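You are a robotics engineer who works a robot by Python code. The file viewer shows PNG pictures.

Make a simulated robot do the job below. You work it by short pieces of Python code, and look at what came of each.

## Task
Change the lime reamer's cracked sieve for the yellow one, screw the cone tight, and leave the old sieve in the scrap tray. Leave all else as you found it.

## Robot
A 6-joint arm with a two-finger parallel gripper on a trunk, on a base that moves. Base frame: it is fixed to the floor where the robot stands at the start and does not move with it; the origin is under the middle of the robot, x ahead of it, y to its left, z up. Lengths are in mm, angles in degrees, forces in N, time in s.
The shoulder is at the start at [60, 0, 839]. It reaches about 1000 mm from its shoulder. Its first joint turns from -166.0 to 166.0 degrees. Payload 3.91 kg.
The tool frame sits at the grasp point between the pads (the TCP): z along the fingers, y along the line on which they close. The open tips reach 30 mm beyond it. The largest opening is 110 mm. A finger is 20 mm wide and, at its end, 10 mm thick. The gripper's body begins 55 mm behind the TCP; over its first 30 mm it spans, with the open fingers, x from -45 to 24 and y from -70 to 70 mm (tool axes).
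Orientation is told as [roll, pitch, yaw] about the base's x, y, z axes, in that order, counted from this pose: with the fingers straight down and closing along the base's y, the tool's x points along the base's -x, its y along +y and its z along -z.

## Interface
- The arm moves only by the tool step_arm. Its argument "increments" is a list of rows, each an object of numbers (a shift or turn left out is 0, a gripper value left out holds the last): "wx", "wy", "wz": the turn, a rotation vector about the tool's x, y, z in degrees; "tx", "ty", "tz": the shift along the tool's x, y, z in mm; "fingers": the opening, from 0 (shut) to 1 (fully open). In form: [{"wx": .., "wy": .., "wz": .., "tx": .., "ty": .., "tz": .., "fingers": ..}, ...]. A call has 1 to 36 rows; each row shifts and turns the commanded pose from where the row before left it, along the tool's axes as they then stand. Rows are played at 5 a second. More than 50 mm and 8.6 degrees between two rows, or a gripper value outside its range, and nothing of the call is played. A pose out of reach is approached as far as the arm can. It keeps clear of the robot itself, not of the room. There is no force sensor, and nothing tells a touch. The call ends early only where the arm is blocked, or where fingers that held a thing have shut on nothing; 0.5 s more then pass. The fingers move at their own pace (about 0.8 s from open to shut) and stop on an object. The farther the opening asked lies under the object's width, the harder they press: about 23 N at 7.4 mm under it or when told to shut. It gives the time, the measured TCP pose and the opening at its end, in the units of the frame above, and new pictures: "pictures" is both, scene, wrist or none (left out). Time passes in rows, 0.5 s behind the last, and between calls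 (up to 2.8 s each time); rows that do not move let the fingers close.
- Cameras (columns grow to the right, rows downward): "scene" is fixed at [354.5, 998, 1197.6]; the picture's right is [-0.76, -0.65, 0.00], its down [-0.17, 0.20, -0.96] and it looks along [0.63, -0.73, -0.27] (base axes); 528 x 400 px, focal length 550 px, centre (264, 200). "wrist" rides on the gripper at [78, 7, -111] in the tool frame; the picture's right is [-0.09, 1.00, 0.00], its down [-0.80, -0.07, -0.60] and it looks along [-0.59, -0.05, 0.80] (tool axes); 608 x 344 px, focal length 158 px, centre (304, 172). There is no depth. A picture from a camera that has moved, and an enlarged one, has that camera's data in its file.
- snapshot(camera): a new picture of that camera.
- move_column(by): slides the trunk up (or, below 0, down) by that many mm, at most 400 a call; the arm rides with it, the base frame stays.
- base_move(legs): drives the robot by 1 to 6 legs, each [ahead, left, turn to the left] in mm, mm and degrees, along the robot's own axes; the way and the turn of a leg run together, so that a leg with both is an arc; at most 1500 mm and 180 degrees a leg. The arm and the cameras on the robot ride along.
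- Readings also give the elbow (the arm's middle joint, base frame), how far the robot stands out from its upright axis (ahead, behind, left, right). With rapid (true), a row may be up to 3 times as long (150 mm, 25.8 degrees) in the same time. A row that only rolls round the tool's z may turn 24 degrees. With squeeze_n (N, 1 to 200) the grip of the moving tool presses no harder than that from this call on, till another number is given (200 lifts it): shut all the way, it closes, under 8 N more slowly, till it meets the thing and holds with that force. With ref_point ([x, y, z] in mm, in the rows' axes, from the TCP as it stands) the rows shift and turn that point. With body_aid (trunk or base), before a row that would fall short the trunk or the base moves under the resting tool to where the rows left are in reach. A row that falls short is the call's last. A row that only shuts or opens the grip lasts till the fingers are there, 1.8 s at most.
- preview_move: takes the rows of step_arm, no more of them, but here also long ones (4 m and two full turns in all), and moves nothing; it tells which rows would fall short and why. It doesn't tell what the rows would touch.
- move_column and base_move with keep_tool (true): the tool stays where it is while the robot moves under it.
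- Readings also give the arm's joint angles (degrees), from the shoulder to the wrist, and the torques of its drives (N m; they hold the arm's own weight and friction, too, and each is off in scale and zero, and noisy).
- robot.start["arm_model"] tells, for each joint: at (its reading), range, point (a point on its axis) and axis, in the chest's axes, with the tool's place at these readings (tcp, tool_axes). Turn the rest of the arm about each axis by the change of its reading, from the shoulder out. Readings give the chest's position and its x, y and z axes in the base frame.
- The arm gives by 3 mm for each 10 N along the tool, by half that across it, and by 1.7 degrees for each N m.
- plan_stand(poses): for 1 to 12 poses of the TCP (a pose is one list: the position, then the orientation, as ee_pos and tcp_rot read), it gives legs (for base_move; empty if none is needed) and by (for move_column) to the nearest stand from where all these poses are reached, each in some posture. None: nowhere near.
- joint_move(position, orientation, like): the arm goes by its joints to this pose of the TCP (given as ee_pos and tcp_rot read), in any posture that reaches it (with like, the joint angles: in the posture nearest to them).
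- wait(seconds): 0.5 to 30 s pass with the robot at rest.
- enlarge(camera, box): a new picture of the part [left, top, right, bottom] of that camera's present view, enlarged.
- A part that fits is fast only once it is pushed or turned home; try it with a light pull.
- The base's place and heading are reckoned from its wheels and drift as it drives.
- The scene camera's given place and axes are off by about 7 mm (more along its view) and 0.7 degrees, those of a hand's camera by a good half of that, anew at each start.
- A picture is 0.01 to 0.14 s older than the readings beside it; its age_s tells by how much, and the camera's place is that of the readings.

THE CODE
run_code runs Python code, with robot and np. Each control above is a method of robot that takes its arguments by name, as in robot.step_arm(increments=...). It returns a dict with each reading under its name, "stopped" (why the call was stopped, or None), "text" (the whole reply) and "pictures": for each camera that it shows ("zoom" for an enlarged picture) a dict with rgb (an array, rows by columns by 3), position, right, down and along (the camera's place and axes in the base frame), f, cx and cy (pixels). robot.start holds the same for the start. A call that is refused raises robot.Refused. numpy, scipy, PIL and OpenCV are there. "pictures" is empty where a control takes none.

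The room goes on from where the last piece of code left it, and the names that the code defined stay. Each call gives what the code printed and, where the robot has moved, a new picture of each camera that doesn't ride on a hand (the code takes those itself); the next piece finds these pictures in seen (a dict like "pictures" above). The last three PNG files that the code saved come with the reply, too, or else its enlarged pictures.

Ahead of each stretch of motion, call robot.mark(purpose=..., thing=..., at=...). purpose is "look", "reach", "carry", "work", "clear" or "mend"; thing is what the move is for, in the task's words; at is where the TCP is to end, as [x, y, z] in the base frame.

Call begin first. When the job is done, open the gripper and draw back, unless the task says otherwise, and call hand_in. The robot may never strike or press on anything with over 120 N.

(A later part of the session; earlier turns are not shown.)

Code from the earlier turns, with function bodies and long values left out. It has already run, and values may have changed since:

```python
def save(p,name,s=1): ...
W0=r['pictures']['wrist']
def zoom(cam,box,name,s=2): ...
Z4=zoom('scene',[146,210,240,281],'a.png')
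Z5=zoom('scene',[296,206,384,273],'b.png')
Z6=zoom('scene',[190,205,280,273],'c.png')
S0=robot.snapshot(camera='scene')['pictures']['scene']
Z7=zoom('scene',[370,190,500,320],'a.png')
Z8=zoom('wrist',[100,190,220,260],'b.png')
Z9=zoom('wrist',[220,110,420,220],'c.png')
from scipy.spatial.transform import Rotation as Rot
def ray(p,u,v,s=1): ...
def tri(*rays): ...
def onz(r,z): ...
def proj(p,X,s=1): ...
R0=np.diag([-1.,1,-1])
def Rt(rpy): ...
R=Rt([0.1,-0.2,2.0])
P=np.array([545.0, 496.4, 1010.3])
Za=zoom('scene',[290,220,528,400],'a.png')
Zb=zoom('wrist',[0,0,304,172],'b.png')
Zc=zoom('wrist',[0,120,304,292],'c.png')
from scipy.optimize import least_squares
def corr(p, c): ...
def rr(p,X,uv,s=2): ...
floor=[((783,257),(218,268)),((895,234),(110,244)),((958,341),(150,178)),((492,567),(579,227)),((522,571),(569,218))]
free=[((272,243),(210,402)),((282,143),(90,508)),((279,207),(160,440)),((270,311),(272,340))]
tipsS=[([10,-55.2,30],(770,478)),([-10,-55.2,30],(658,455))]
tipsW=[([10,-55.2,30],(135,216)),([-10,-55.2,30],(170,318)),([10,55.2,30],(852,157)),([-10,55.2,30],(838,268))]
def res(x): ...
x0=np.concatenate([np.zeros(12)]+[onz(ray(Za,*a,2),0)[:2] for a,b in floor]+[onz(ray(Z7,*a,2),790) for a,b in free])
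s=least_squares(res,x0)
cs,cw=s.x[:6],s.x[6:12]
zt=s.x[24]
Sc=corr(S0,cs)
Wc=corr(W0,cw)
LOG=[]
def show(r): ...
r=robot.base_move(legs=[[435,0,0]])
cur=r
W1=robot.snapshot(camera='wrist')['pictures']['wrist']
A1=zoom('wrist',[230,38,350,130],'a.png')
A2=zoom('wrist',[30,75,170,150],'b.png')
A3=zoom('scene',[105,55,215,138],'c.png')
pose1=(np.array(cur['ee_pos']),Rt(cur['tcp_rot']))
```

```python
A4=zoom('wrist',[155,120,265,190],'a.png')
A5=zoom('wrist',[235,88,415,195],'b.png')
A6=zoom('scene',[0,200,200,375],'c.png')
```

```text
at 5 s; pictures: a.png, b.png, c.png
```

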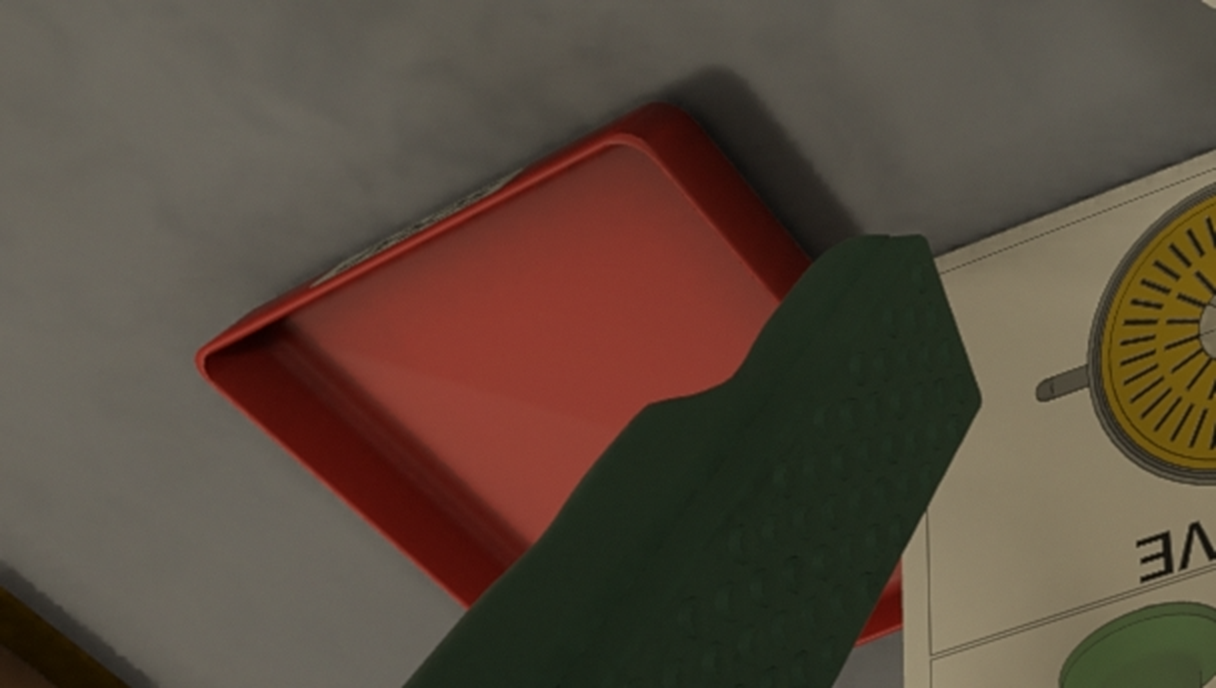

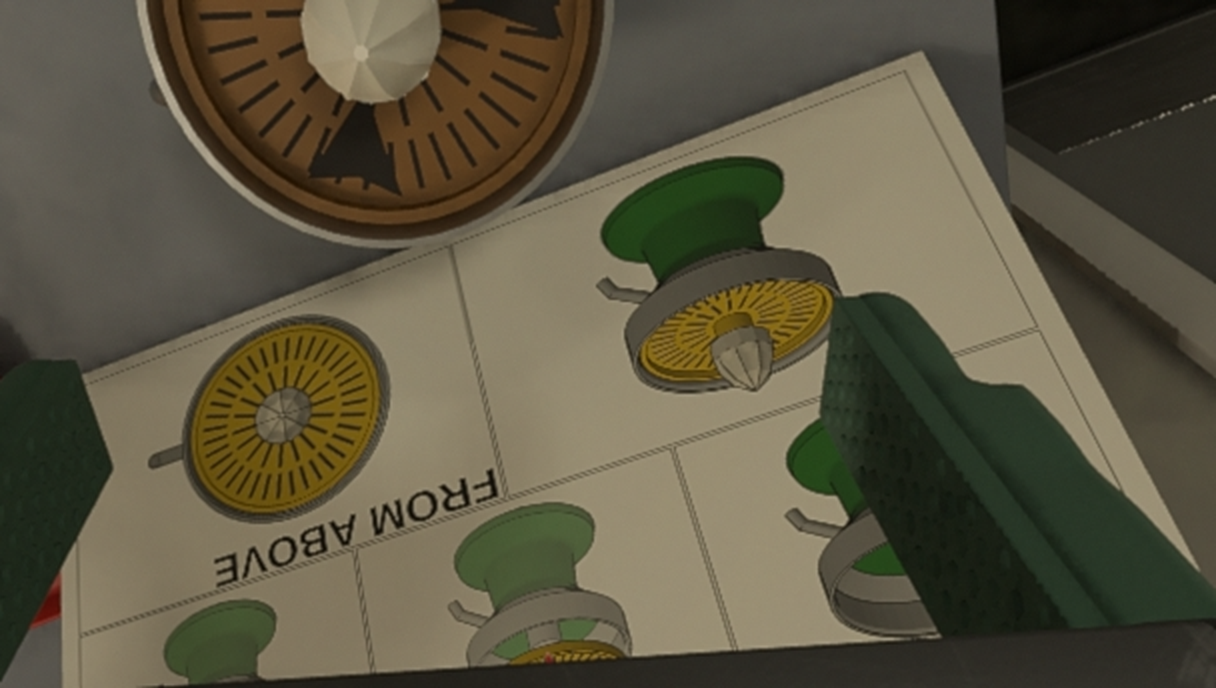

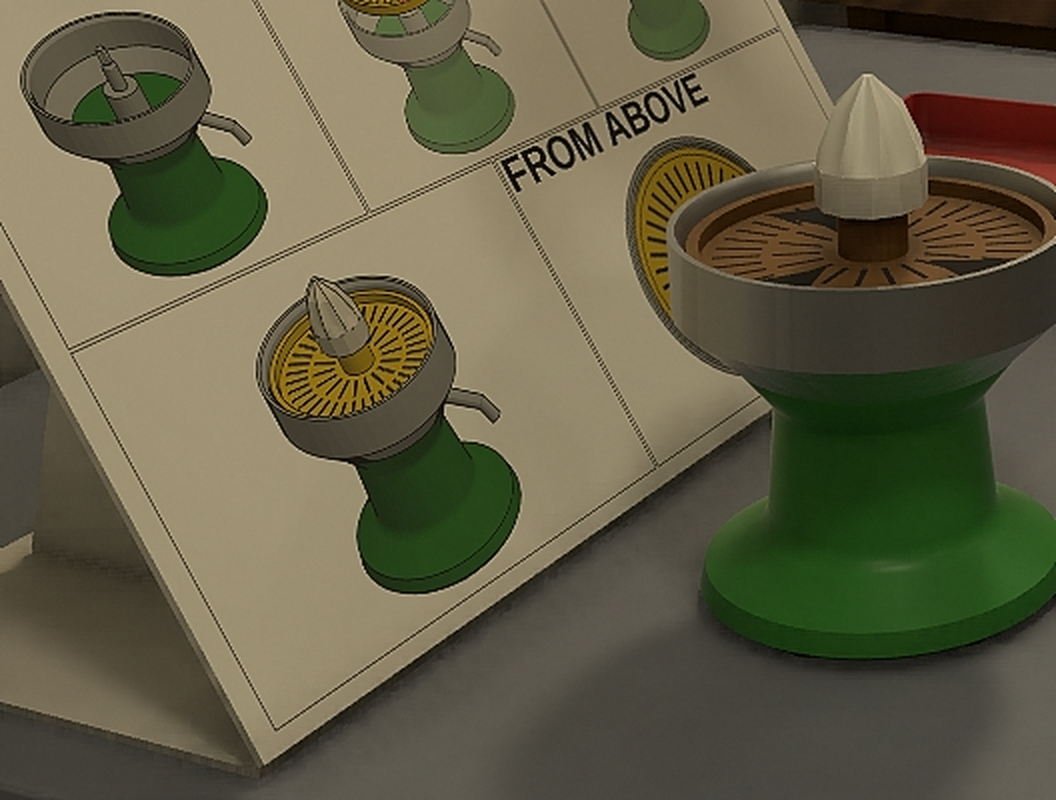

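```python
pose0=(P.copy(),R.copy())
OBS=[]  # pic,cam,name,uv(2x),pose,stand,sigma(px of 2x)
def ob(p,cam,name,uv,pose=None,stand=1,sig=2): OBS.append((p,cam,name,np.array(uv,float),pose,stand,sig))
for i,(a,b) in enumerate(floor): ob(Za,'S',f'fl{i}',a); ob(Zc,'W',f'fl{i}',b,stand=0)
for i,(a,b) in enumerate(free): ob(Z7,'S',f'co{i}',a); ob(Z8,'W',f'co{i}',b,stand=0,sig=3)
ob(A2,'W','co0',(113,208))
ob(Z4,'S','tip',(490,74));ob(A1,'W','tip',(583,436),sig=1)
ob(Z5,'S','yhub',(528,314));ob(A2,'W','yhub',(686,375),sig=1.5)
for i,(a,b) in enumerate([((277,730),(906,71)),((657,466),(452,246)),((497,164),(506,497)),((367,211),(674,448)),((72,351),(1038,330)),((598,108),(355,550)),((778,30),(80,635))]):
    ob(A6,'S',f'cd{i}',a);ob(A5,'W',f'cd{i}',b)
ob(Z4,'S','cr0',(243,417),sig=4);ob(A1,'W','cr0',(629,602))
ob(Z4,'S','cr1',(772,521),sig=400);ob(A1,'W','cr1',(457,166))
for n,uv in zip(['s+b','s+a','s-a','s-b'],[(395,54),(511,53),(774,52),(875,51)]): ob(A3,'S',n,uv,pose1)
for n,uv in zip(['s+b','s+a'],[(692,89),(741,61)]): ob(Z7,'S',n,uv,pose0,0)
for n,uv in zip(['s+b','s+a','s-a'],[(1138,554),(816,573),(74,617)]): ob(Z9,'W',n,uv,pose0,0)
ob(Z8,'W','s-b',(852,224),pose0,0,4)
for n,uv in zip(['t+-','t--','t++','t-+'],[(135,216),(170,318),(852,157),(838,268)]): ob(Z9,'W',n,uv,pose0,0,3)
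for n,uv in zip(['t+-','t--'],[(770,478),(658,455)]): ob(Z7,'S',n,uv,pose0,0,3)
for n,uv in zip(['t+-','t--','t++'],[(880,663),(793,656),(313,736)]): ob(A3,'S',n,uv,pose1,1,3)
def toolpt(n,g):
    if n[0]=='s': return np.array([g[0],(1 if n[1]=='+' else -1)*(g[1] if n[2]=='a' else g[2]),g[3]])
    return np.array([(1 if n[1]=='+' else -1)*g[4],(1 if n[2]=='+' else -1)*g[5],g[6]])
G0=np.array([22,28,52,-63,10,55.2,30.]);GS=np.array([10,10,10,10,.5,.5,.5])
def BA(verbose=True):
    global cs,cw,PTS,g
    names=sorted({o[2] for o in OBS if o[4] is None})
    init=[]
    for n in names:
        rs=[ray(corr(o[0],cs if o[1]=='S' else cw),*o[3],2) for o in OBS if o[2]==n]
        init.append(onz(rs[0],0) if n.startswith('fl') else tri(*rs)[0])
    def f(x,parts=False):
        c1,c2,d,g=x[:6],x[6:12],x[12:15],x[15:22]; pts=dict(zip(names,x[22:].reshape(-1,3)))
        Rz=Rot.from_euler('z',d[2],degrees=True).as_matrix();T=np.array([d[0],d[1],0])
        o=[c1/np.array([8,6,10,.5,.8,.5]),c2/np.array([3,3,6,.3,.3,.3]),d/np.array([6,6,.6]),(g-G0)/GS]
        o.append(np.array([pts[n][2]/2 for n in names if n.startswith('fl')]))
        for p,cam,n,uv,pose,st,sig in OBS:
            if pose is None:
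                X=pts[n]
                if cam=='W' and st==0: X=Rz.T@(X-T)
            else:
                X=pose[0]+pose[1]@toolpt(n,g)
                if cam=='S' and st==0: X=Rz@X+T
            o.append((proj(corr(p,c1 if cam=='S' else c2),X,2)-uv)/sig)
        return o if parts else np.concatenate(o)
    s=least_squares(f,np.concatenate([cs,cw,np.zeros(3),G0]+init),loss='soft_l1',f_scale=2,x_scale='jac')
    cs,cw,g=s.x[:6],s.x[6:12],s.x[15:22];PTS=dict(zip(names,s.x[22:].reshape(-1,3)))
    sd=np.sqrt(np.diag(np.linalg.pinv(s.jac.T@s.jac)))
    print('cost',s.cost,'cs',cs,'cw',cw,sd[6:12],'d',s.x[12:15],'g',g)
    for i,n in enumerate(names):
        if n[:2] not in('fl',): print(n,PTS[n],sd[22+3*i:25+3*i])
    print([(o[1],o[2],e.round(1)) for o,e in zip(OBS,f(s.x,True)[5:]) if np.abs(e).max()>1.5])
BA()
```

```text
cost 10.475525290995765 cs [-1.23  0.46 -6.35  0.84  0.14  0.17] cw [ 2.78  2.95  7.57  0.05  0.12 -0.16] [0.23 0.6  0.98 0.15 0.12 0.09] d [ 1.18 -0.27  0.05] g [ 23.18  24.99  45.48 -63.76   9.66  55.5   30.02]
cd0 [1007.35  670.42  794.09] [1.05 1.27 2.21]
cd1 [1069.02  481.33  794.41] [1.24 1.02 2.33]
cd2 [1131.05  499.77  904.47] [1.47 0.94 1.84]
cd3 [1110.97  565.    907.8 ] [1.26 0.92 1.76]
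cd4 [1069.86  690.06  906.59] [1.01 1.34 1.68]
cd5 [1152.37  437.69  907.2 ] [1.67 1.11 1.9 ]
cd6 [1192.95  311.43  905.61] [2.21 1.88 2.08]
co0 [ 954.16 -195.23  782.16] [1.81 4.28 2.22]
co1 [ 954.73 -199.98  823.23] [4.54 7.96 3.05]
co2 [ 956.2  -203.36  795.58] [4.5  7.92 3.23]
co3 [ 958.28 -204.62  750.76] [4.46 7.91 3.57]
cr0 [1011.2   470.45  903.7 ] [0.77 0.69 1.55]
cr1 [909.   441.33 906.97] [ 1.11 10.58 60.15]
tip [956.37 469.57 964.88] [0.52 0.4  1.04]
yhub [1007.02  -33.38  804.35] [1.43 3.26 2.01]
[]
at 5 s; pictures: none, as the robot has not moved
```

```python
def side(p,uv,ax,cam='S'):
    o,d=ray(corr(p,cs if cam=='S' else cw),*uv,2); t=((np.array(ax[:2])-o[:2])@d[:2])/(d[:2]@d[:2]); X=o+t*d
    n=np.array([d[1],-d[0]])/np.linalg.norm(d[:2])
    return round(float((X[:2]-ax[:2])@n),2),round(float(X[2]),2)
def front(p,uv,ax,r):
    o,d=ray(corr(p,cs),*uv,2); a=d[:2]@d[:2]; q=o[:2]-ax[:2]; b=q@d[:2]; c=q@q-r*r
    t=(-b-np.sqrt(b*b-a*c))/a; return round(float((o+t*d)[2]),2)
AX=PTS['tip'].copy(); YH=PTS['yhub'].copy()
print('cone band top',side(Z4,(359,292),AX),side(Z4,(638,278),AX),'bot',side(Z4,(362,385),AX),side(Z4,(641,375),AX))
print('front',front(Z4,(500,329),AX,19),front(Z4,(502,428),AX,19))
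print('hub',side(Z4,(419,505),AX),side(Z4,(594,500),AX),front(Z4,(505,535),AX,12))
print('bowl',side(Z4,(0,455),AX),side(Z4,(1000,415),AX),'sieve',side(Z4,(44,490),AX),side(Z4,(958,460),AX))
print('yel',side(Z5,(206,365),YH),side(Z5,(851,385),YH),'hub',side(Z5,(467,313),YH),side(Z5,(591,316),YH),'hole',side(Z5,(495,313),YH),side(Z5,(561,315),YH))
print(front(Z5,(527,421),YH,12),front(Z5,(527,478),YH,62),front(Z5,(527,529),YH,62))
print('tray',tri(ray(corr(Z6,cs),955,265,2),ray(corr(A4,cw),198,360,2)),tri(ray(corr(Z6,cs),630,567,2),ray(corr(A4,cw),628,135,2)))
print([onz(ray(corr(Z6,cs),*a,2),812) for a in [(965,262),(640,570),(112,177)]])
print(robot.start['arm_model']['range'])
```

```text
cone band top (-18.98, 935.06) (18.67, 935.24) bot (-19.12, 921.77) (18.65, 921.28)
front 935.07 921.14
hub (-12.13, 903.96) (11.69, 903.4) 903.35
bowl (-67.67, 916.09) (67.62, 914.81) sieve (-62.16, 910.49) (61.74, 908.22)
yel (-62.09, 792.17) (62.17, 793.76) hub (-11.78, 804.09) (12.08, 804.54) hole (-6.38, 804.3) (6.32, 804.46)
786.56 792.39 782.38
tray (array([1134.81,   62.42,  813.  ]), [np.float64(0.4032144403130028), np.float64(0.40321444031291354)]) (array([1069.88,  228.22,  811.31]), [np.float64(0.1205818289397476), np.float64(0.12058182893992325)])
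[array([1136.62,   56.53,  812.  ]), array([1066.23,  229.44,  812.  ]), array([1310.56,  125.85,  812.  ])]
[[-164.0, 164.0], [-84.0, 118.0], [0.0, 0.0], [2.0, 152.0], [-164.0, 164.0], [-115.0, 115.0], [-172.0, 172.0]]
at 5 s; pictures: none, as the robot has not moved
```

```python
for uv in [(359,292),(375,312),(426,325),(500,329),(574,319),(624,301),(638,278)]:
    X=onz(ray(corr(Z4,cs),*uv,2),935.1)-AX; print(np.hypot(*X[:2]).round(1),np.degrees(np.arctan2(X[1],X[0])).round(1)%30,end=' | ')
for uv in [(605,309),(565,316),(645,326),(671,361),(513,400),(634,487)]:
    X=onz(ray(corr(A1,cw),*uv,2),930)-AX; print(np.hypot(*X[:2]).round(1),np.degrees(np.arctan2(X[1],X[0])).round(1)%30,end=' | ')
def Ry(yaw): return Rt([0,0,yaw])
def rows_from(poses,P0,Rm):
    rows=[]
    for Pn,Rn,fg in poses:
        t=Rm.T@(Pn-P0); w=Rot.from_matrix(Rm.T@Rn).as_rotvec(degrees=True)
        row=dict(zip(('tx','ty','tz','wx','wy','wz'),map(float,np.r_[t,w])))
        if fg is not None: row['fingers']=float(np.clip(fg/110,0,1))
        rows.append(row);P0,Rm=Pn,Rn
    return rows
def meas(): return np.array(cur['ee_pos'],float),Rt(cur['tcp_rot'])
def plan(pts,yaw=None,fingers=None,v=35,w=8,start=None,rad=30,n=None,span=(0,1),fspan=0):
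    P0,Rm=start or meas(); pts=[P0]+[np.array(p,float) for p in pts]
    path=[pts[0]]
    for a,b,c in zip(pts,pts[1:],pts[2:]):
        la,lc=np.linalg.norm(a-b),np.linalg.norm(c-b); p=b+(a-b)*min(rad/la,.5); q=b+(c-b)*min(rad/lc,.5)
        path+=[(1-t)**2*p+2*t*(1-t)*b+t*t*q for t in np.linspace(0,1,12)]
    path=np.array(path+[pts[-1]]); s=np.r_[0,np.cumsum(np.linalg.norm(np.diff(path,axis=0),axis=1))]
    R1=Rm if yaw is None else (Ry(yaw) if np.isscalar(yaw) else yaw); rv=Rot.from_matrix(Rm.T@R1).as_rotvec()
    if n is None: n=int(np.ceil(max(s[-1]/v,np.degrees(np.linalg.norm(rv))/w/(span[1]-span[0]),1)))+2
    wt=np.minimum(1,np.minimum(np.arange(1,n+1),np.arange(n,0,-1))/3); u=np.cumsum(wt)/wt.sum()
    poses=[(np.array([np.interp(x*s[-1],s,path[:,k]) for k in range(3)]),Rm@Rot.from_rotvec(rv*np.clip((x-span[0])/(span[1]-span[0]),0,1)).as_matrix(),fingers if x>=fspan else None) for x in u]
    return rows_from(poses,P0,Rm)
CMD=None
def run(rows,**kw):
    global cur,CMD
    if CMD is None: CMD=meas()
    cur=robot.step_arm(increments=rows,**kw); show(cur)
    Pc,Rc=CMD
    for r_ in rows:
        Pc=Pc+Rc@[r_.get(k,0) for k in('tx','ty','tz')]; Rc=Rc@Rot.from_rotvec([r_.get(k,0) for k in('wx','wy','wz')],degrees=True).as_matrix()
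    CMD=(Pc,Rc); print('  cmd',Pc,Rot.from_matrix(Rc@R0).as_euler('xyz',degrees=True)); LOG.append((CMD,cur))
    if cur['stopped']: print(cur['text'])
    return cur
rows=plan([[AX[0],AX[1],1008]],yaw=-115,fingers=60)
print(len(rows))
print(robot.preview_move(increments=rows+[{'tz':56},{'wz':-110},{'wz':-110},{'wz':-105}])['text'])
```

```text
19.0 20.200000000000003 | 19.3 18.099999999999994 | 18.8 16.599999999999994 | 19.1 17.900000000000006 | 19.0 19.0 | 19.1 18.099999999999994 | 18.7 18.5 | 20.0 17.599999999999994 | 19.3 14.800000000000011 | 20.3 20.19999999999999 | 20.1 24.200000000000003 | 19.6 23.299999999999997 | 19.9 21.0 | 17
every row is in reach
at 5 s; pictures: scene
```

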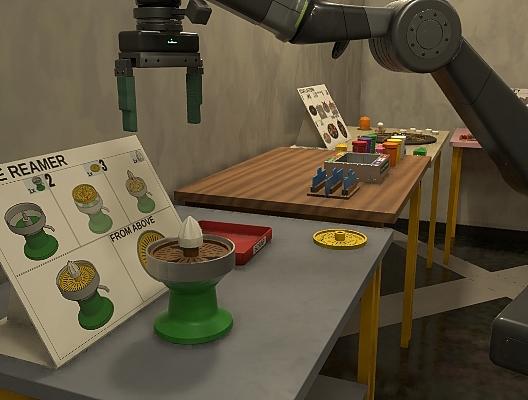

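```python
robot.mark(purpose='reach',thing='cone',at=[AX[0],AX[1],952.5])
run(plan([[AX[0],AX[1],1006]],yaw=-117,fingers=60))
pose2=meas()
W2=robot.snapshot(camera='wrist')['pictures']['wrist']; save(W2,'w.png',2)
B1=zoom('wrist',[200,60,400,200],'a.png')
B2=zoom('scene',[125,140,265,280],'b.png')
```

```text
{'stopped': None, 't': 9.1, 'ee_pos': [954.6, 469.5, 1007.6], 'tcp_rot': [-0.2, 0.0, -116.5], 'gripper_width': 59.8, 'joint angles': [-51.5, 49.8, 0.0, 41.9, 0.2, 88.2, 167.6], 'joint torques': [-0.69, -19.7, 1.29, -6.9, -0.76, -0.21, -0.2]}
  cmd [ 956.37  469.57 1006.  ] [   0.    0. -117.]
at 9 s; pictures: scene, w.png, a.png, b.png
```

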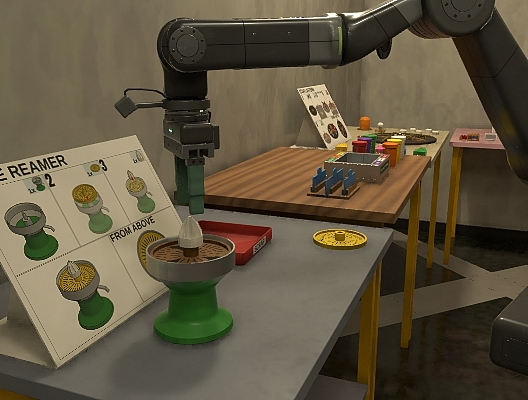

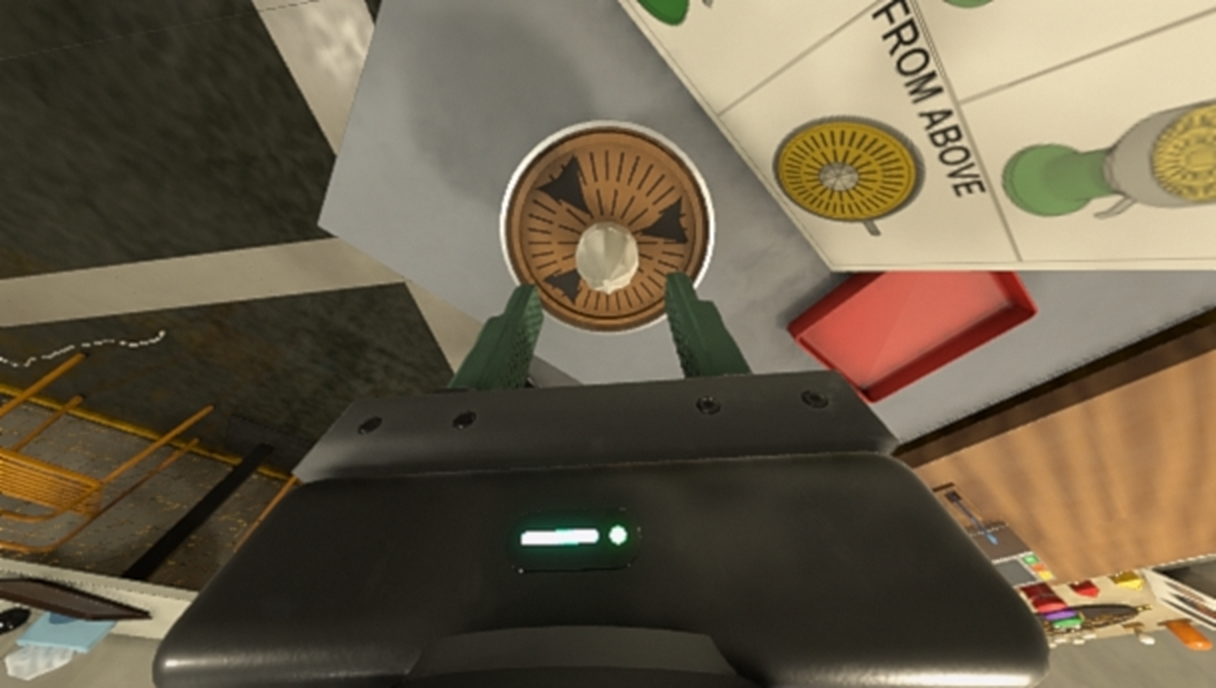

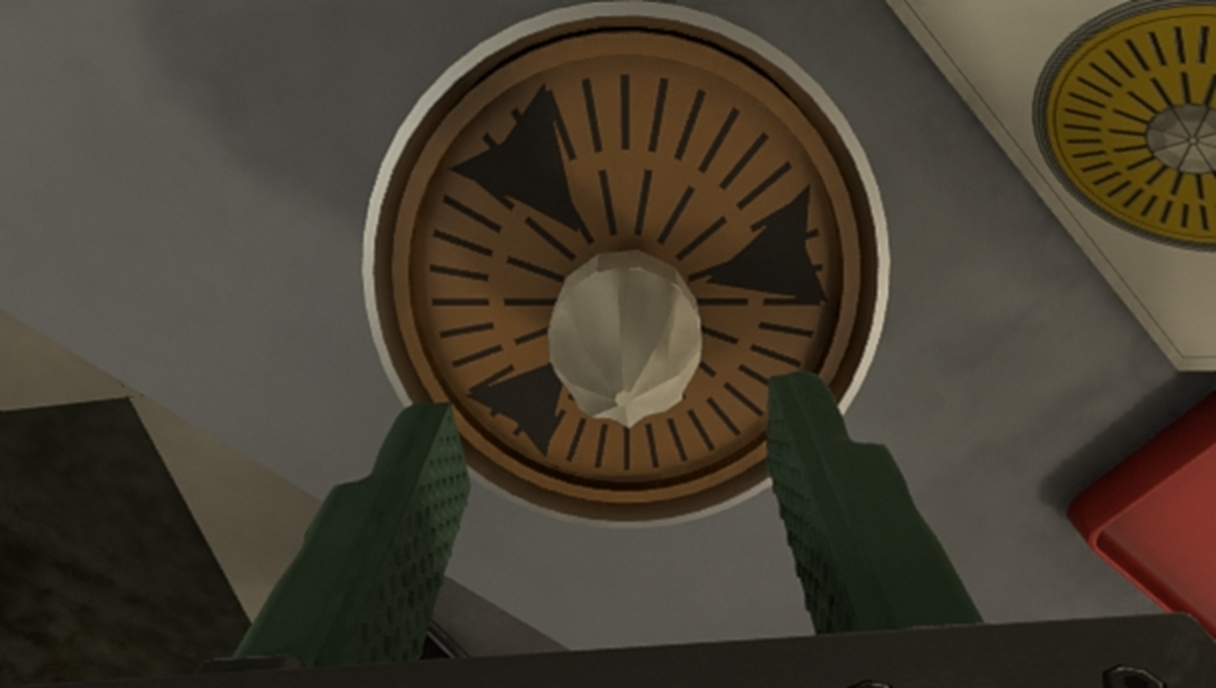

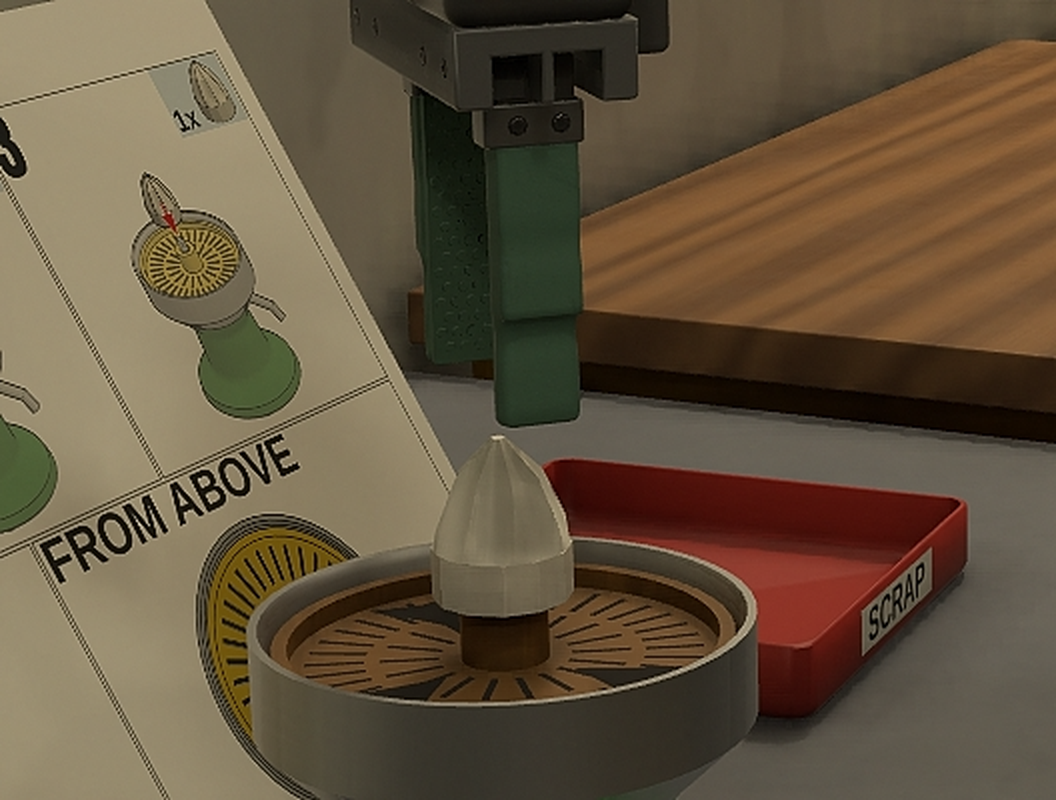

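```python
ob(B1,'W','tip',(624,399),sig=1.5)
ob(B1,'W','cr0',(809,185));ob(B1,'W','cr1',(547,456))
for i,(a,b) in enumerate([((805,279),(452,170)),((816,419),(546,85)),((521,581),(826,303)),((581,114),(468,392))]):
    ob(A1,'W',f'cr{i+2}',a);ob(B1,'W',f'cr{i+2}',b)
ob(W2,'W','cd1',(720,113),sig=1.5);ob(W2,'W','cd5',(961,102),sig=1.5);ob(W2,'W','cd6',(1019,260),sig=1.5)
for n,uv in zip(['s+b','s+a','s-a','s-b'],[(356,17),(374,27),(423,57),(444,68)]): ob(B2,'S',n,uv,pose2)
ob(B1,'W','cd7',(1180,357));ob(A5,'W','cd8',(283,415));ob(B1,'W','cd8',(1194,140));OBS.pop(-3)
BA()
print(proj(corr(B1,cw),[PTS['tip']],2))
```

```text
cost 18.581160719450402 cs [ -0.89   2.34 -10.29   0.94   0.19   0.08] cw [ 3.    2.96  6.92  0.   -0.02 -0.19] [0.17 0.4  0.59 0.08 0.08 0.09] d [-1.76  1.55  0.06] g [ 23.21  25.16  45.77 -64.07   9.71  55.75  30.01]
cd0 [1007.95  670.33  791.69] [0.85 0.66 1.24]
cd1 [1070.67  480.13  792.11] [0.93 0.77 1.39]
cd2 [1132.26  498.92  903.1 ] [1.26 0.82 1.25]
cd3 [1112.07  564.56  906.31] [1.07 0.69 1.15]
cd4 [1070.8   690.35  904.81] [0.89 0.67 1.04]
cd5 [1154.63  436.19  905.8 ] [1.2  0.86 1.33]
cd6 [1194.19  309.66  904.54] [1.61 1.51 1.52]
cd8 [1125.44  401.23  840.46] [2.4  2.   4.97]
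co0 [ 953.54 -199.26  782.34] [1.47 2.52 1.48]
co1 [ 954.18 -203.98  823.57] [4.39 7.44 2.81]
co2 [ 955.56 -207.26  795.83] [4.35 7.39 2.98]
co3 [ 957.45 -208.3   750.9 ] [4.32 7.33 3.29]
cr0 [1011.53  469.62  902.5 ] [0.41 0.42 0.98]
cr1 [908.9  439.63 901.91] [0.45 0.61 1.93]
cr2 [936.09 520.   903.03] [0.39 0.36 2.  ]
cr3 [967.12 522.62 903.98] [0.36 0.34 2.25]
cr4 [1003.23  440.34  905.01] [0.52 0.8  2.36]
cr5 [900.95 469.63 901.23] [0.46 0.47 1.87]
tip [956.36 468.81 964.14] [0.21 0.23 0.69]
yhub [1006.91  -37.05  803.96] [1.19 1.79 1.22]
[('W', 'tip', array([-0.2, -1.6]))]
[[623.68 396.61]]
at 9 s; pictures: none, as the robot has not moved
```

```python
AX=np.array([956.3,468.8,964.1])
def at(z,ax=None): 
    a=AX if ax is None else ax
    return [float(a[0]),float(a[1]),float(z)]
run(plan([at(952)],yaw=-117,v=20))
C1=zoom('wrist',[230,90,380,200],'a.png')
C2=zoom('scene',[146,205,240,276],'b.png')
```

```text
{'stopped': None, 't': 10.4, 'ee_pos': [957.0, 468.7, 951.7], 'tcp_rot': [-0.1, 0.2, -117.6], 'gripper_width': 59.8, 'joint angles': [-51.3, 52.0, 0.0, 47.1, 0.2, 80.6, 168.4], 'joint torques': [0.01, -20.42, 1.37, -6.48, -0.77, -0.31, -0.24]}
  cmd [958.23 468.76 950.41] [   0.2    0.  -117.5]
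at 10 s; pictures: scene, a.png, b.png
```

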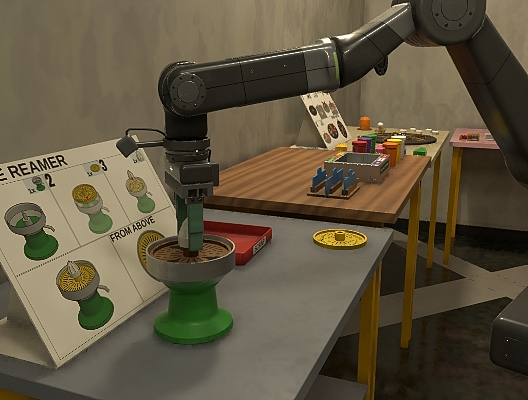

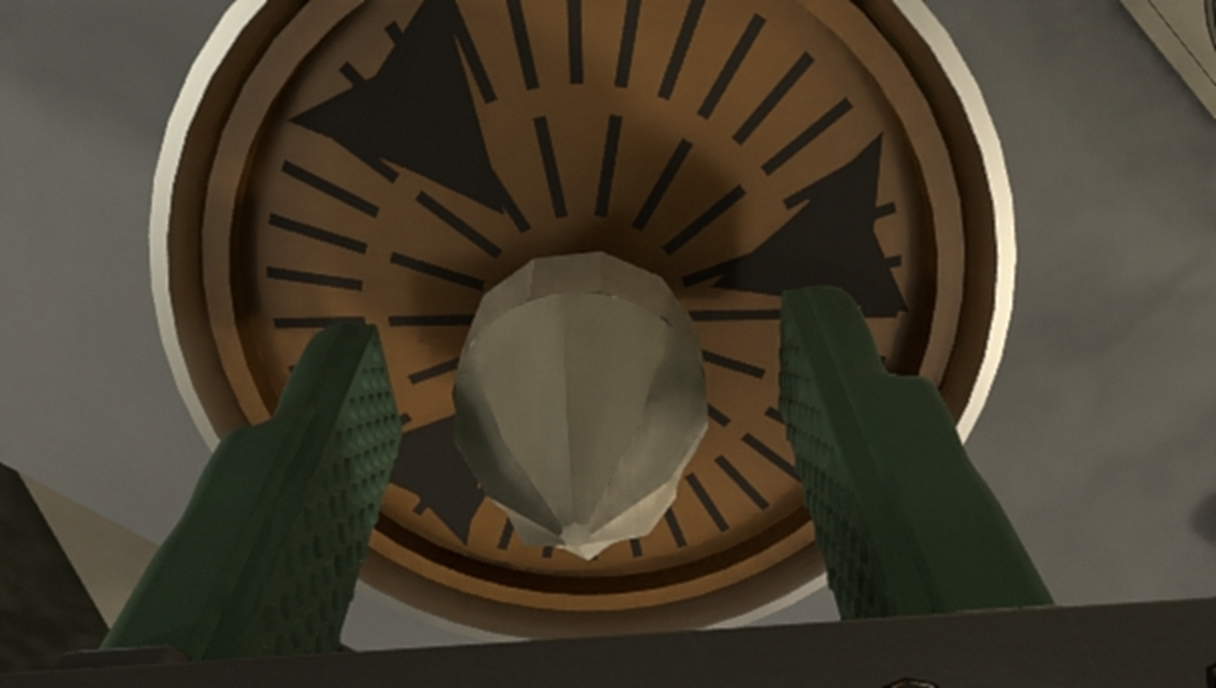

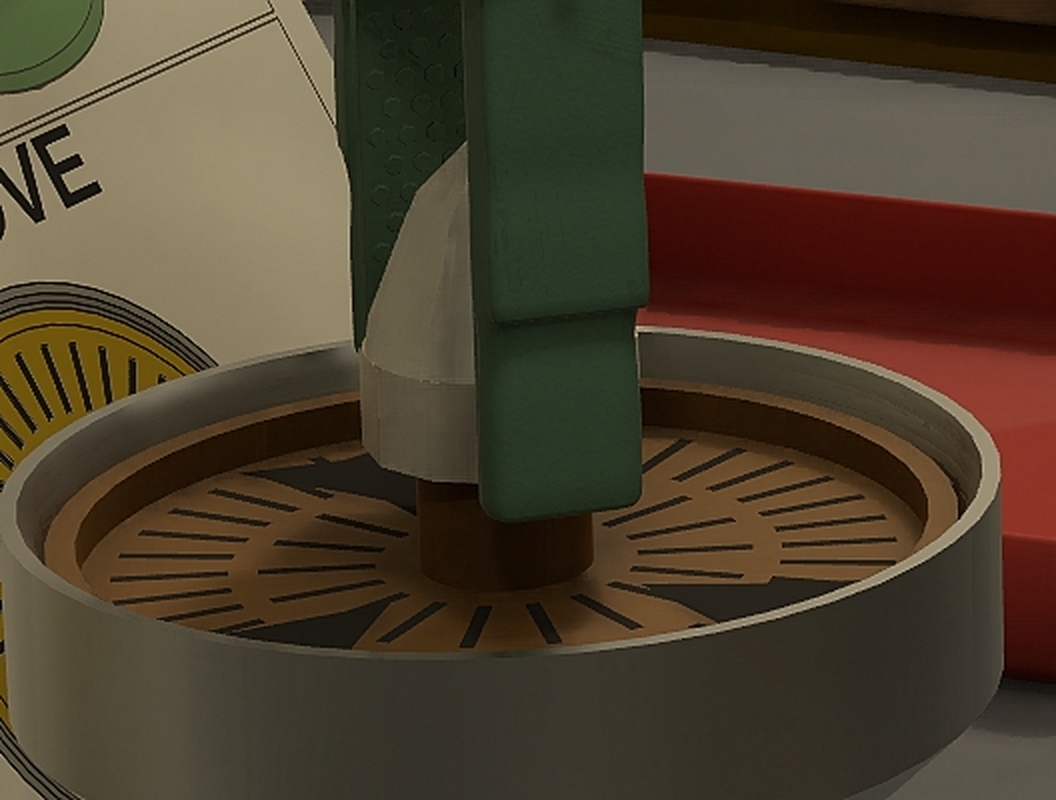

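```python
def intool(X,pose=None):
    Pm,Rm=pose or meas(); return Rm.T@(np.array(X)-Pm)
pose3=meas()
c=corr(C1,cw)
for uv,z in [((574,535),964.1),((599,251),920.5),((536,255),920.5),((602,293),934.4),((532,297),934.4)]:
    X=onz(ray(c,*uv,2),z);print(X,intool(X))
for n,uv in [('cr2',(288,121)),('cr0',(882,131)),('cr4',(908,312)),('cr1',(469,545))]:
    print(n,onz(ray(c,*uv,2),902.8)-PTS[n])
print(intool(C1['position']),intool(B1['position'],pose2),intool(A1['position'],pose1))
```

```text
[955.65 468.51 964.1 ] [ -0.75  -1.13 -12.4 ]
[968.17 483.   920.5 ] [17.74  3.32 31.26]
[960.02 487.42 920.5 ] [17.89 -5.94 31.27]
[968.32 482.34 934.4 ] [17.27  3.75 17.35]
[959.99 486.92 934.4 ] [17.47 -5.76 17.37]
cr2 [-0.84  0.   -0.23]
cr0 [-0.22  0.55  0.3 ]
cr4 [ 0.06 -0.49 -2.21]
cr1 [ 0.26 -0.3   0.89]
[  78.82    6.08 -111.44] [  78.3     7.16 -112.83] [  80.45    7.18 -111.69]
at 10 s; pictures: none, as the robot has not moved
```

```python
def camM(p): return np.stack([p['right'],p['down'],p['along']],1)
for p,ps in [(W0,pose0),(A1,pose1),(B1,pose2),(C1,pose3),(B1,LOG[0][0]),(C1,LOG[1][0])]:
    print(intool(p['position'],ps),Rot.from_matrix(ps[1].T@camM(p)).as_euler('xyz',degrees=True))
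c0=corr(W0,cw); TC=intool(c0['position'],pose0); MC=pose0[1].T@camM(c0)
def tcam(p):
    q=dict(p);q['position']=TC;q['right'],q['down'],q['along']=MC.T;return q
print(TC)
for uv,z in [((574,535),-12.4),((599,251),31.2),((536,255),31.2),((602,293),17.4),((532,297),17.4),((375,324),30),((403,432),30),((783,290),30),((779,398),30)]:
    print(uv,onz(ray(tcam(C1),*uv,2),z))
def campose(p):
    c=corr(p,cw);Rm=camM(c)@MC.T;return c['position']-Rm@TC,Rm
for p in (A1,B1,C1):
    a,b=campose(p);print(a,Rot.from_matrix(b@R0).as_euler('xyz',degrees=True))
print([ (l[1]['chest position'],l[1]['robot x, y, heading']) for l in LOG])
```

```text
[  78.92    7.07 -111.36] [-36.45  -0.02  95.2 ]
[  80.45    7.18 -111.69] [-36.38   0.21  94.91]
[  78.3     7.16 -112.83] [-36.44  -0.06  95.09]
[  78.82    6.08 -111.44] [-36.34   0.03  94.9 ]
[  77.5     5.33 -114.4 ] [-36.46  -0.26  94.59]
[  77.8     5.74 -112.97] [-36.17  -0.29  95.  ]
[  72.18    9.46 -107.56]
(574, 535) [ -0.88  -0.66 -12.4 ]
(599, 251) [17.58  3.85 31.2 ]
(536, 255) [17.78 -5.41 31.2 ]
(602, 293) [17.09  4.28 17.4 ]
(532, 297) [17.34 -5.23 17.4 ]
(375, 324) [  9.53 -31.08  30.  ]
(403, 432) [ -9.82 -30.83  30.  ]
(783, 290) [ 9.67 30.59 30.  ]
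(779, 398) [-8.74 30.34 30.  ]
[ 977.79  492.53 1130.83] [ 0.14 -0.15  1.68]
[ 954.49  468.87 1009.04] [  -0.23    0.01 -116.39]
[956.63 468.98 951.61] [  -0.04    0.31 -117.31]
[([433.8, 0.6, 960.7], [432.9, 0.1, -0.6]), ([433.9, 0.7, 960.7], [432.9, 0.1, -0.6])]
at 10 s; pictures: none, as the robot has not moved
```

```python
robot.mark(purpose='work',thing='cone (unscrew)',at=at(952))
run([{'tx':-0.7,'ty':-0.5,'fingers':0.42},{'fingers':0}])
D0=zoom('wrist',[230,90,380,200],'w.png')
run([{'wz':-4},{'wz':-8},{'wz':-8}])
D1=zoom('wrist',[230,90,380,200],'a.png')
D2=zoom('scene',[146,205,240,276],'b.png')
```

```text
{'stopped': None, 't': 11.8, 'ee_pos': [956.0, 467.7, 950.9], 'tcp_rot': [-0.1, 0.1, -117.6], 'gripper_width': 36.3, 'joint angles': [-51.3, 51.8, 0.0, 47.4, 0.2, 80.6, 168.4], 'joint torques': [-0.96, -20.33, 1.12, -6.97, -0.83, -0.42, -0.18]}
  cmd [957.47 468.37 950.4 ] [   0.2    0.  -117.5]
{'stopped': None, 't': 12.8, 'ee_pos': [956.3, 467.6, 951.0], 'tcp_rot': [-0.2, 0.1, -97.5], 'gripper_width': 36.3, 'joint angles': [-51.3, 51.9, 0.0, 47.2, 0.2, 80.7, 148.4], 'joint torques': [-1.59, -18.99, 1.26, -6.16, -0.44, -0.56, -0.26]}
  cmd [957.47 468.37 950.4 ] [  0.19  -0.07 -97.5 ]
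at 13 s; pictures: scene, w.png, a.png, b.png
```

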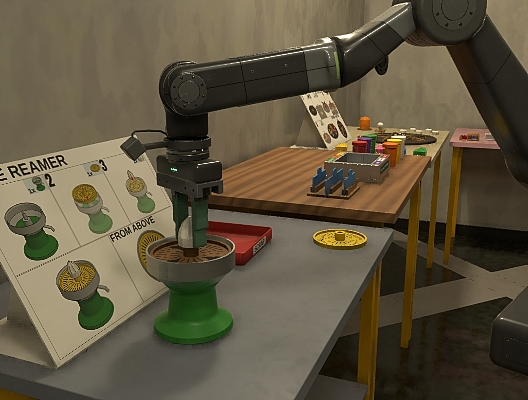

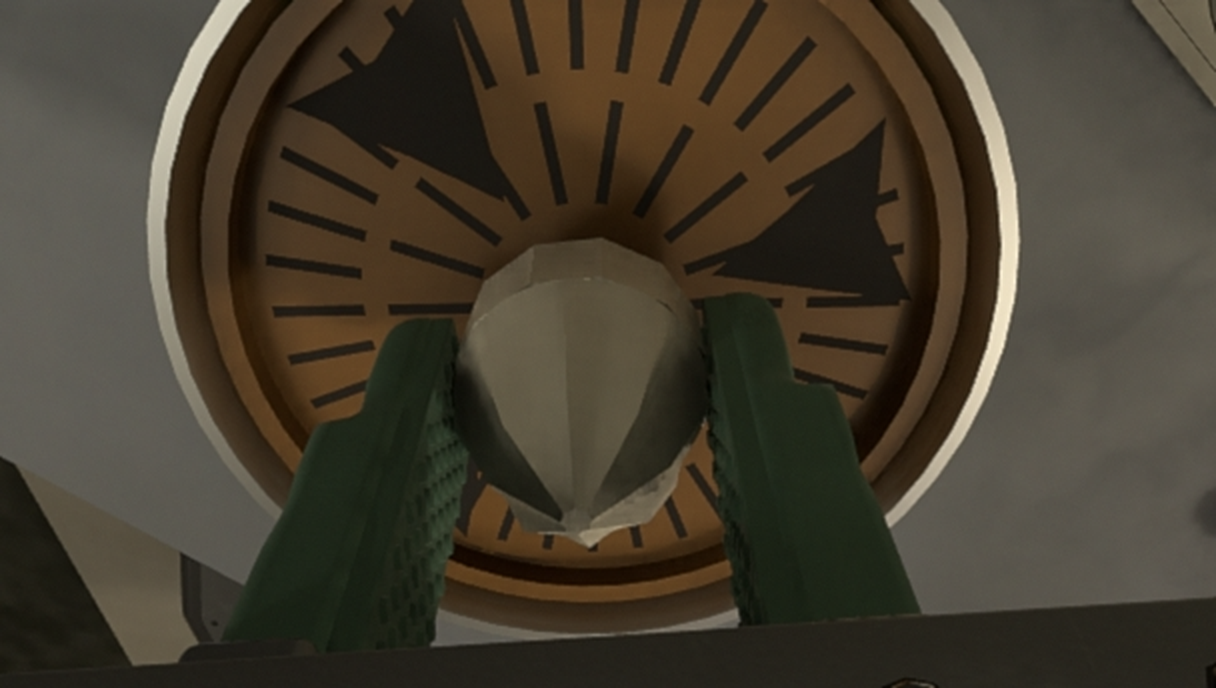

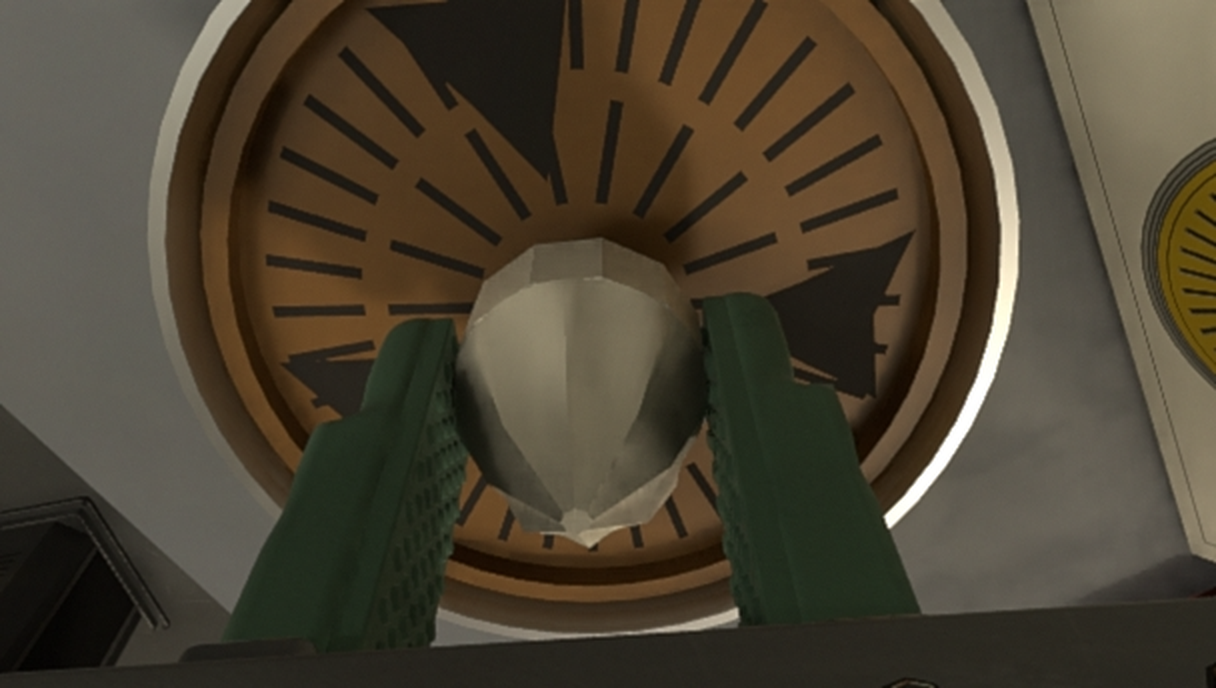

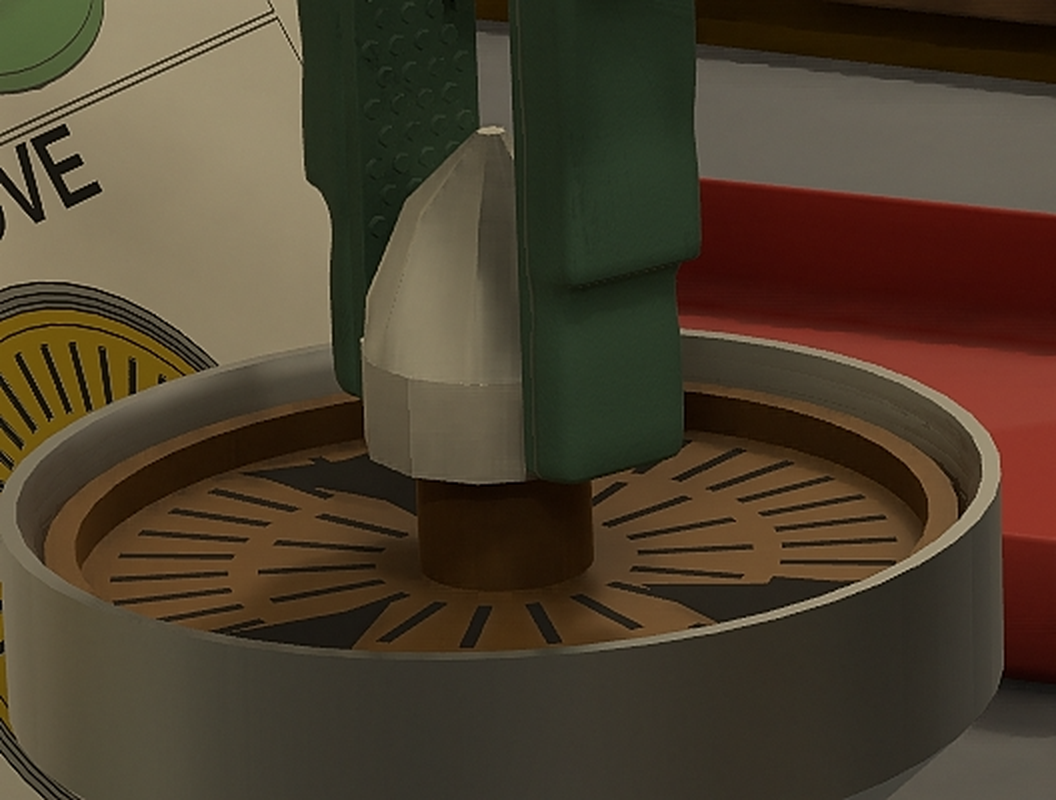

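```python
for uv,z in [((576,521),-12.8),((600,237),30.8),((536,243),30.8),((603,277),17.0),((533,283),17.0)]:
    print(uv,onz(ray(tcam(D1),*uv,2),z))
def screw(deg,rise,off,step=8.4,fingers=None):
    # deg>0: anticlockwise from above; off: axis in tool xy
    n=int(np.ceil(abs(deg)/step)); a=-deg/n; o=np.array([off[0],off[1],0.])
    t=o-Rot.from_euler('z',a,degrees=True).apply(o)
    return [{'wz':float(a),'tx':float(t[0]),'ty':float(t[1]),'tz':float(-rise/n)} for i in range(n)]
OFF=(1.3,-0.3)
run(screw(150,1.0,OFF))
D3=zoom('wrist',[230,90,380,200],'a.png')
D4=zoom('scene',[146,205,240,276],'b.png')
```

```text
(576, 521) [  1.53  -0.16 -12.8 ]
(600, 237) [19.82  4.2  30.8 ]
(536, 243) [19.74 -5.14 30.8 ]
(603, 277) [19.53  4.63 17.  ]
(533, 283) [19.5  -4.79 17.  ]
{'stopped': None, 't': 16.7, 'ee_pos': [956.7, 468.3, 951.8], 'tcp_rot': [-0.2, 0.1, 52.4], 'gripper_width': 36.3, 'joint angles': [-51.5, 52.1, 0.0, 46.8, -0.2, 81.1, -1.3], 'joint torques': [-4.16, -20.97, 1.37, -7.35, 0.42, -0.45, -0.28]}
  cmd [957.89 470.92 951.4 ] [-0.2  -0.04 52.5 ]
at 17 s; pictures: scene, a.png, b.png
```

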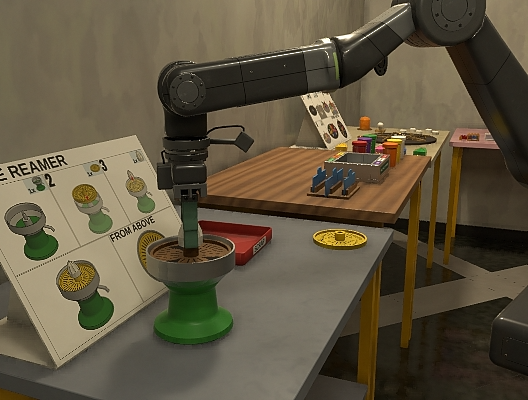

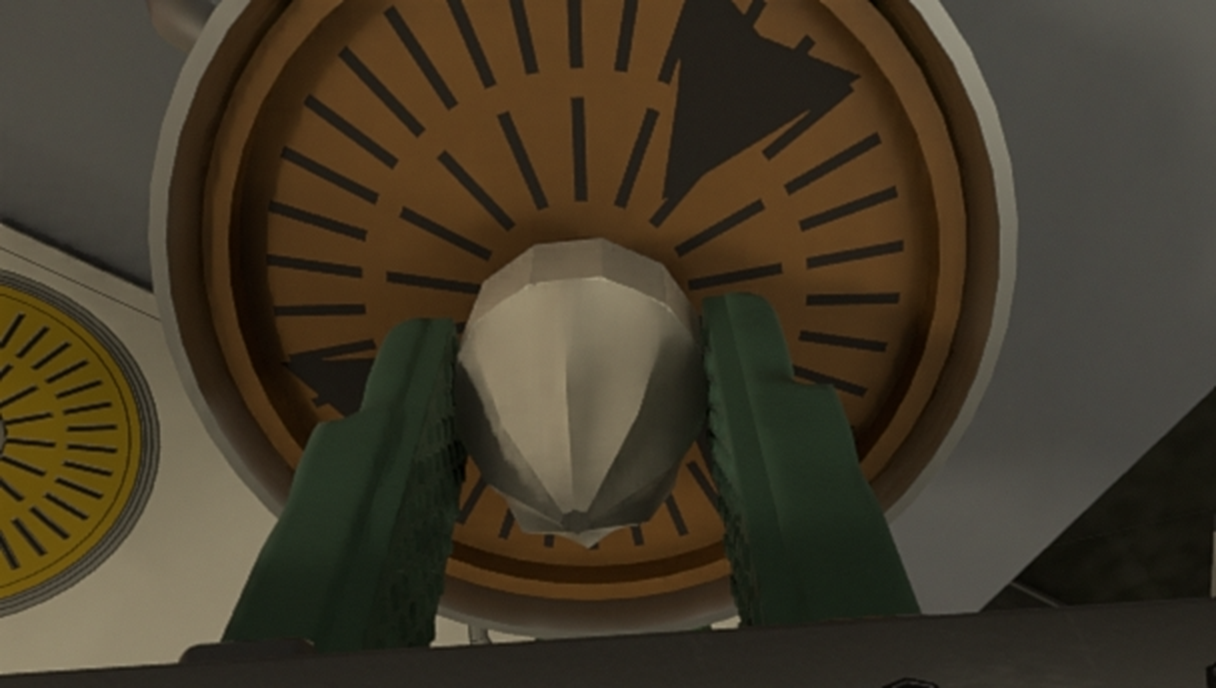

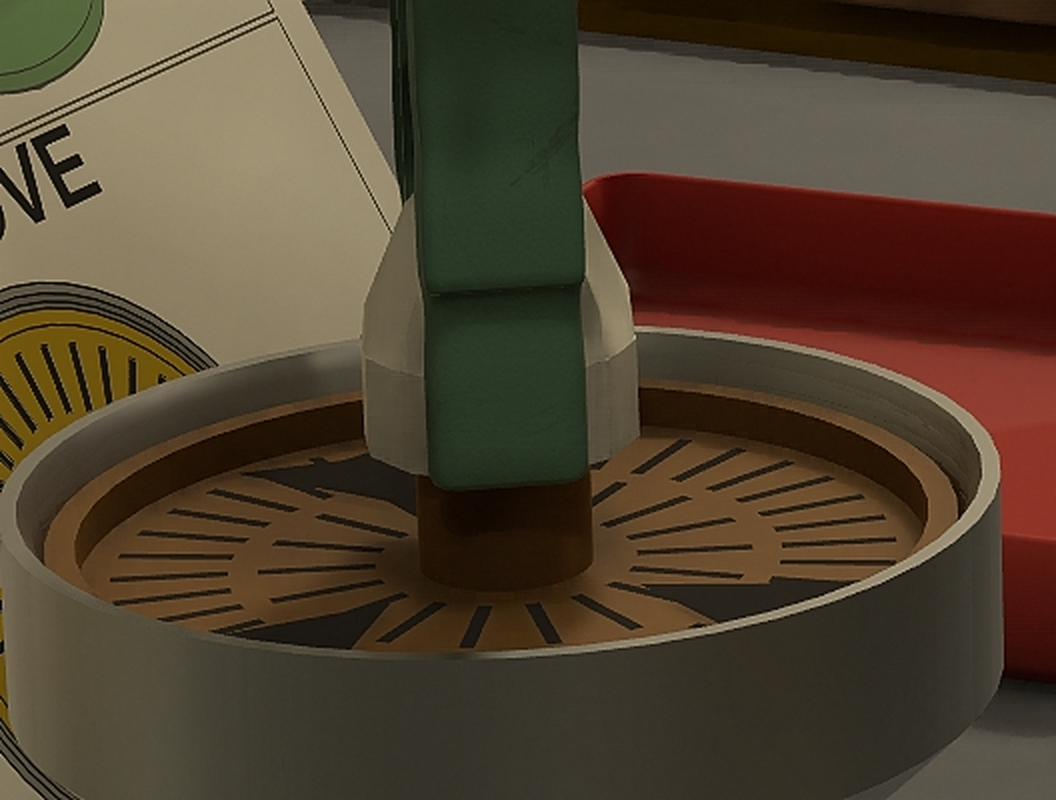

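```python
run(screw(166,2.2,OFF))
D5=zoom('wrist',[230,90,380,200],'a.png')
D6=zoom('scene',[146,205,240,276],'b.png')
```

```text
{'stopped': None, 't': 21.0, 'ee_pos': [954.7, 468.6, 953.6], 'tcp_rot': [0.0, 0.1, -141.4], 'gripper_width': 36.3, 'joint angles': [-51.4, 51.5, 0.0, 47.7, 0.0, 80.5, -167.5], 'joint torques': [-1.28, -22.47, 1.2, -6.54, -0.78, 0.24, -0.3]}
  cmd [956.5  468.66 953.6 ] [   0.18    0.08 -141.5 ]
at 21 s; pictures: scene, a.png, b.png
```

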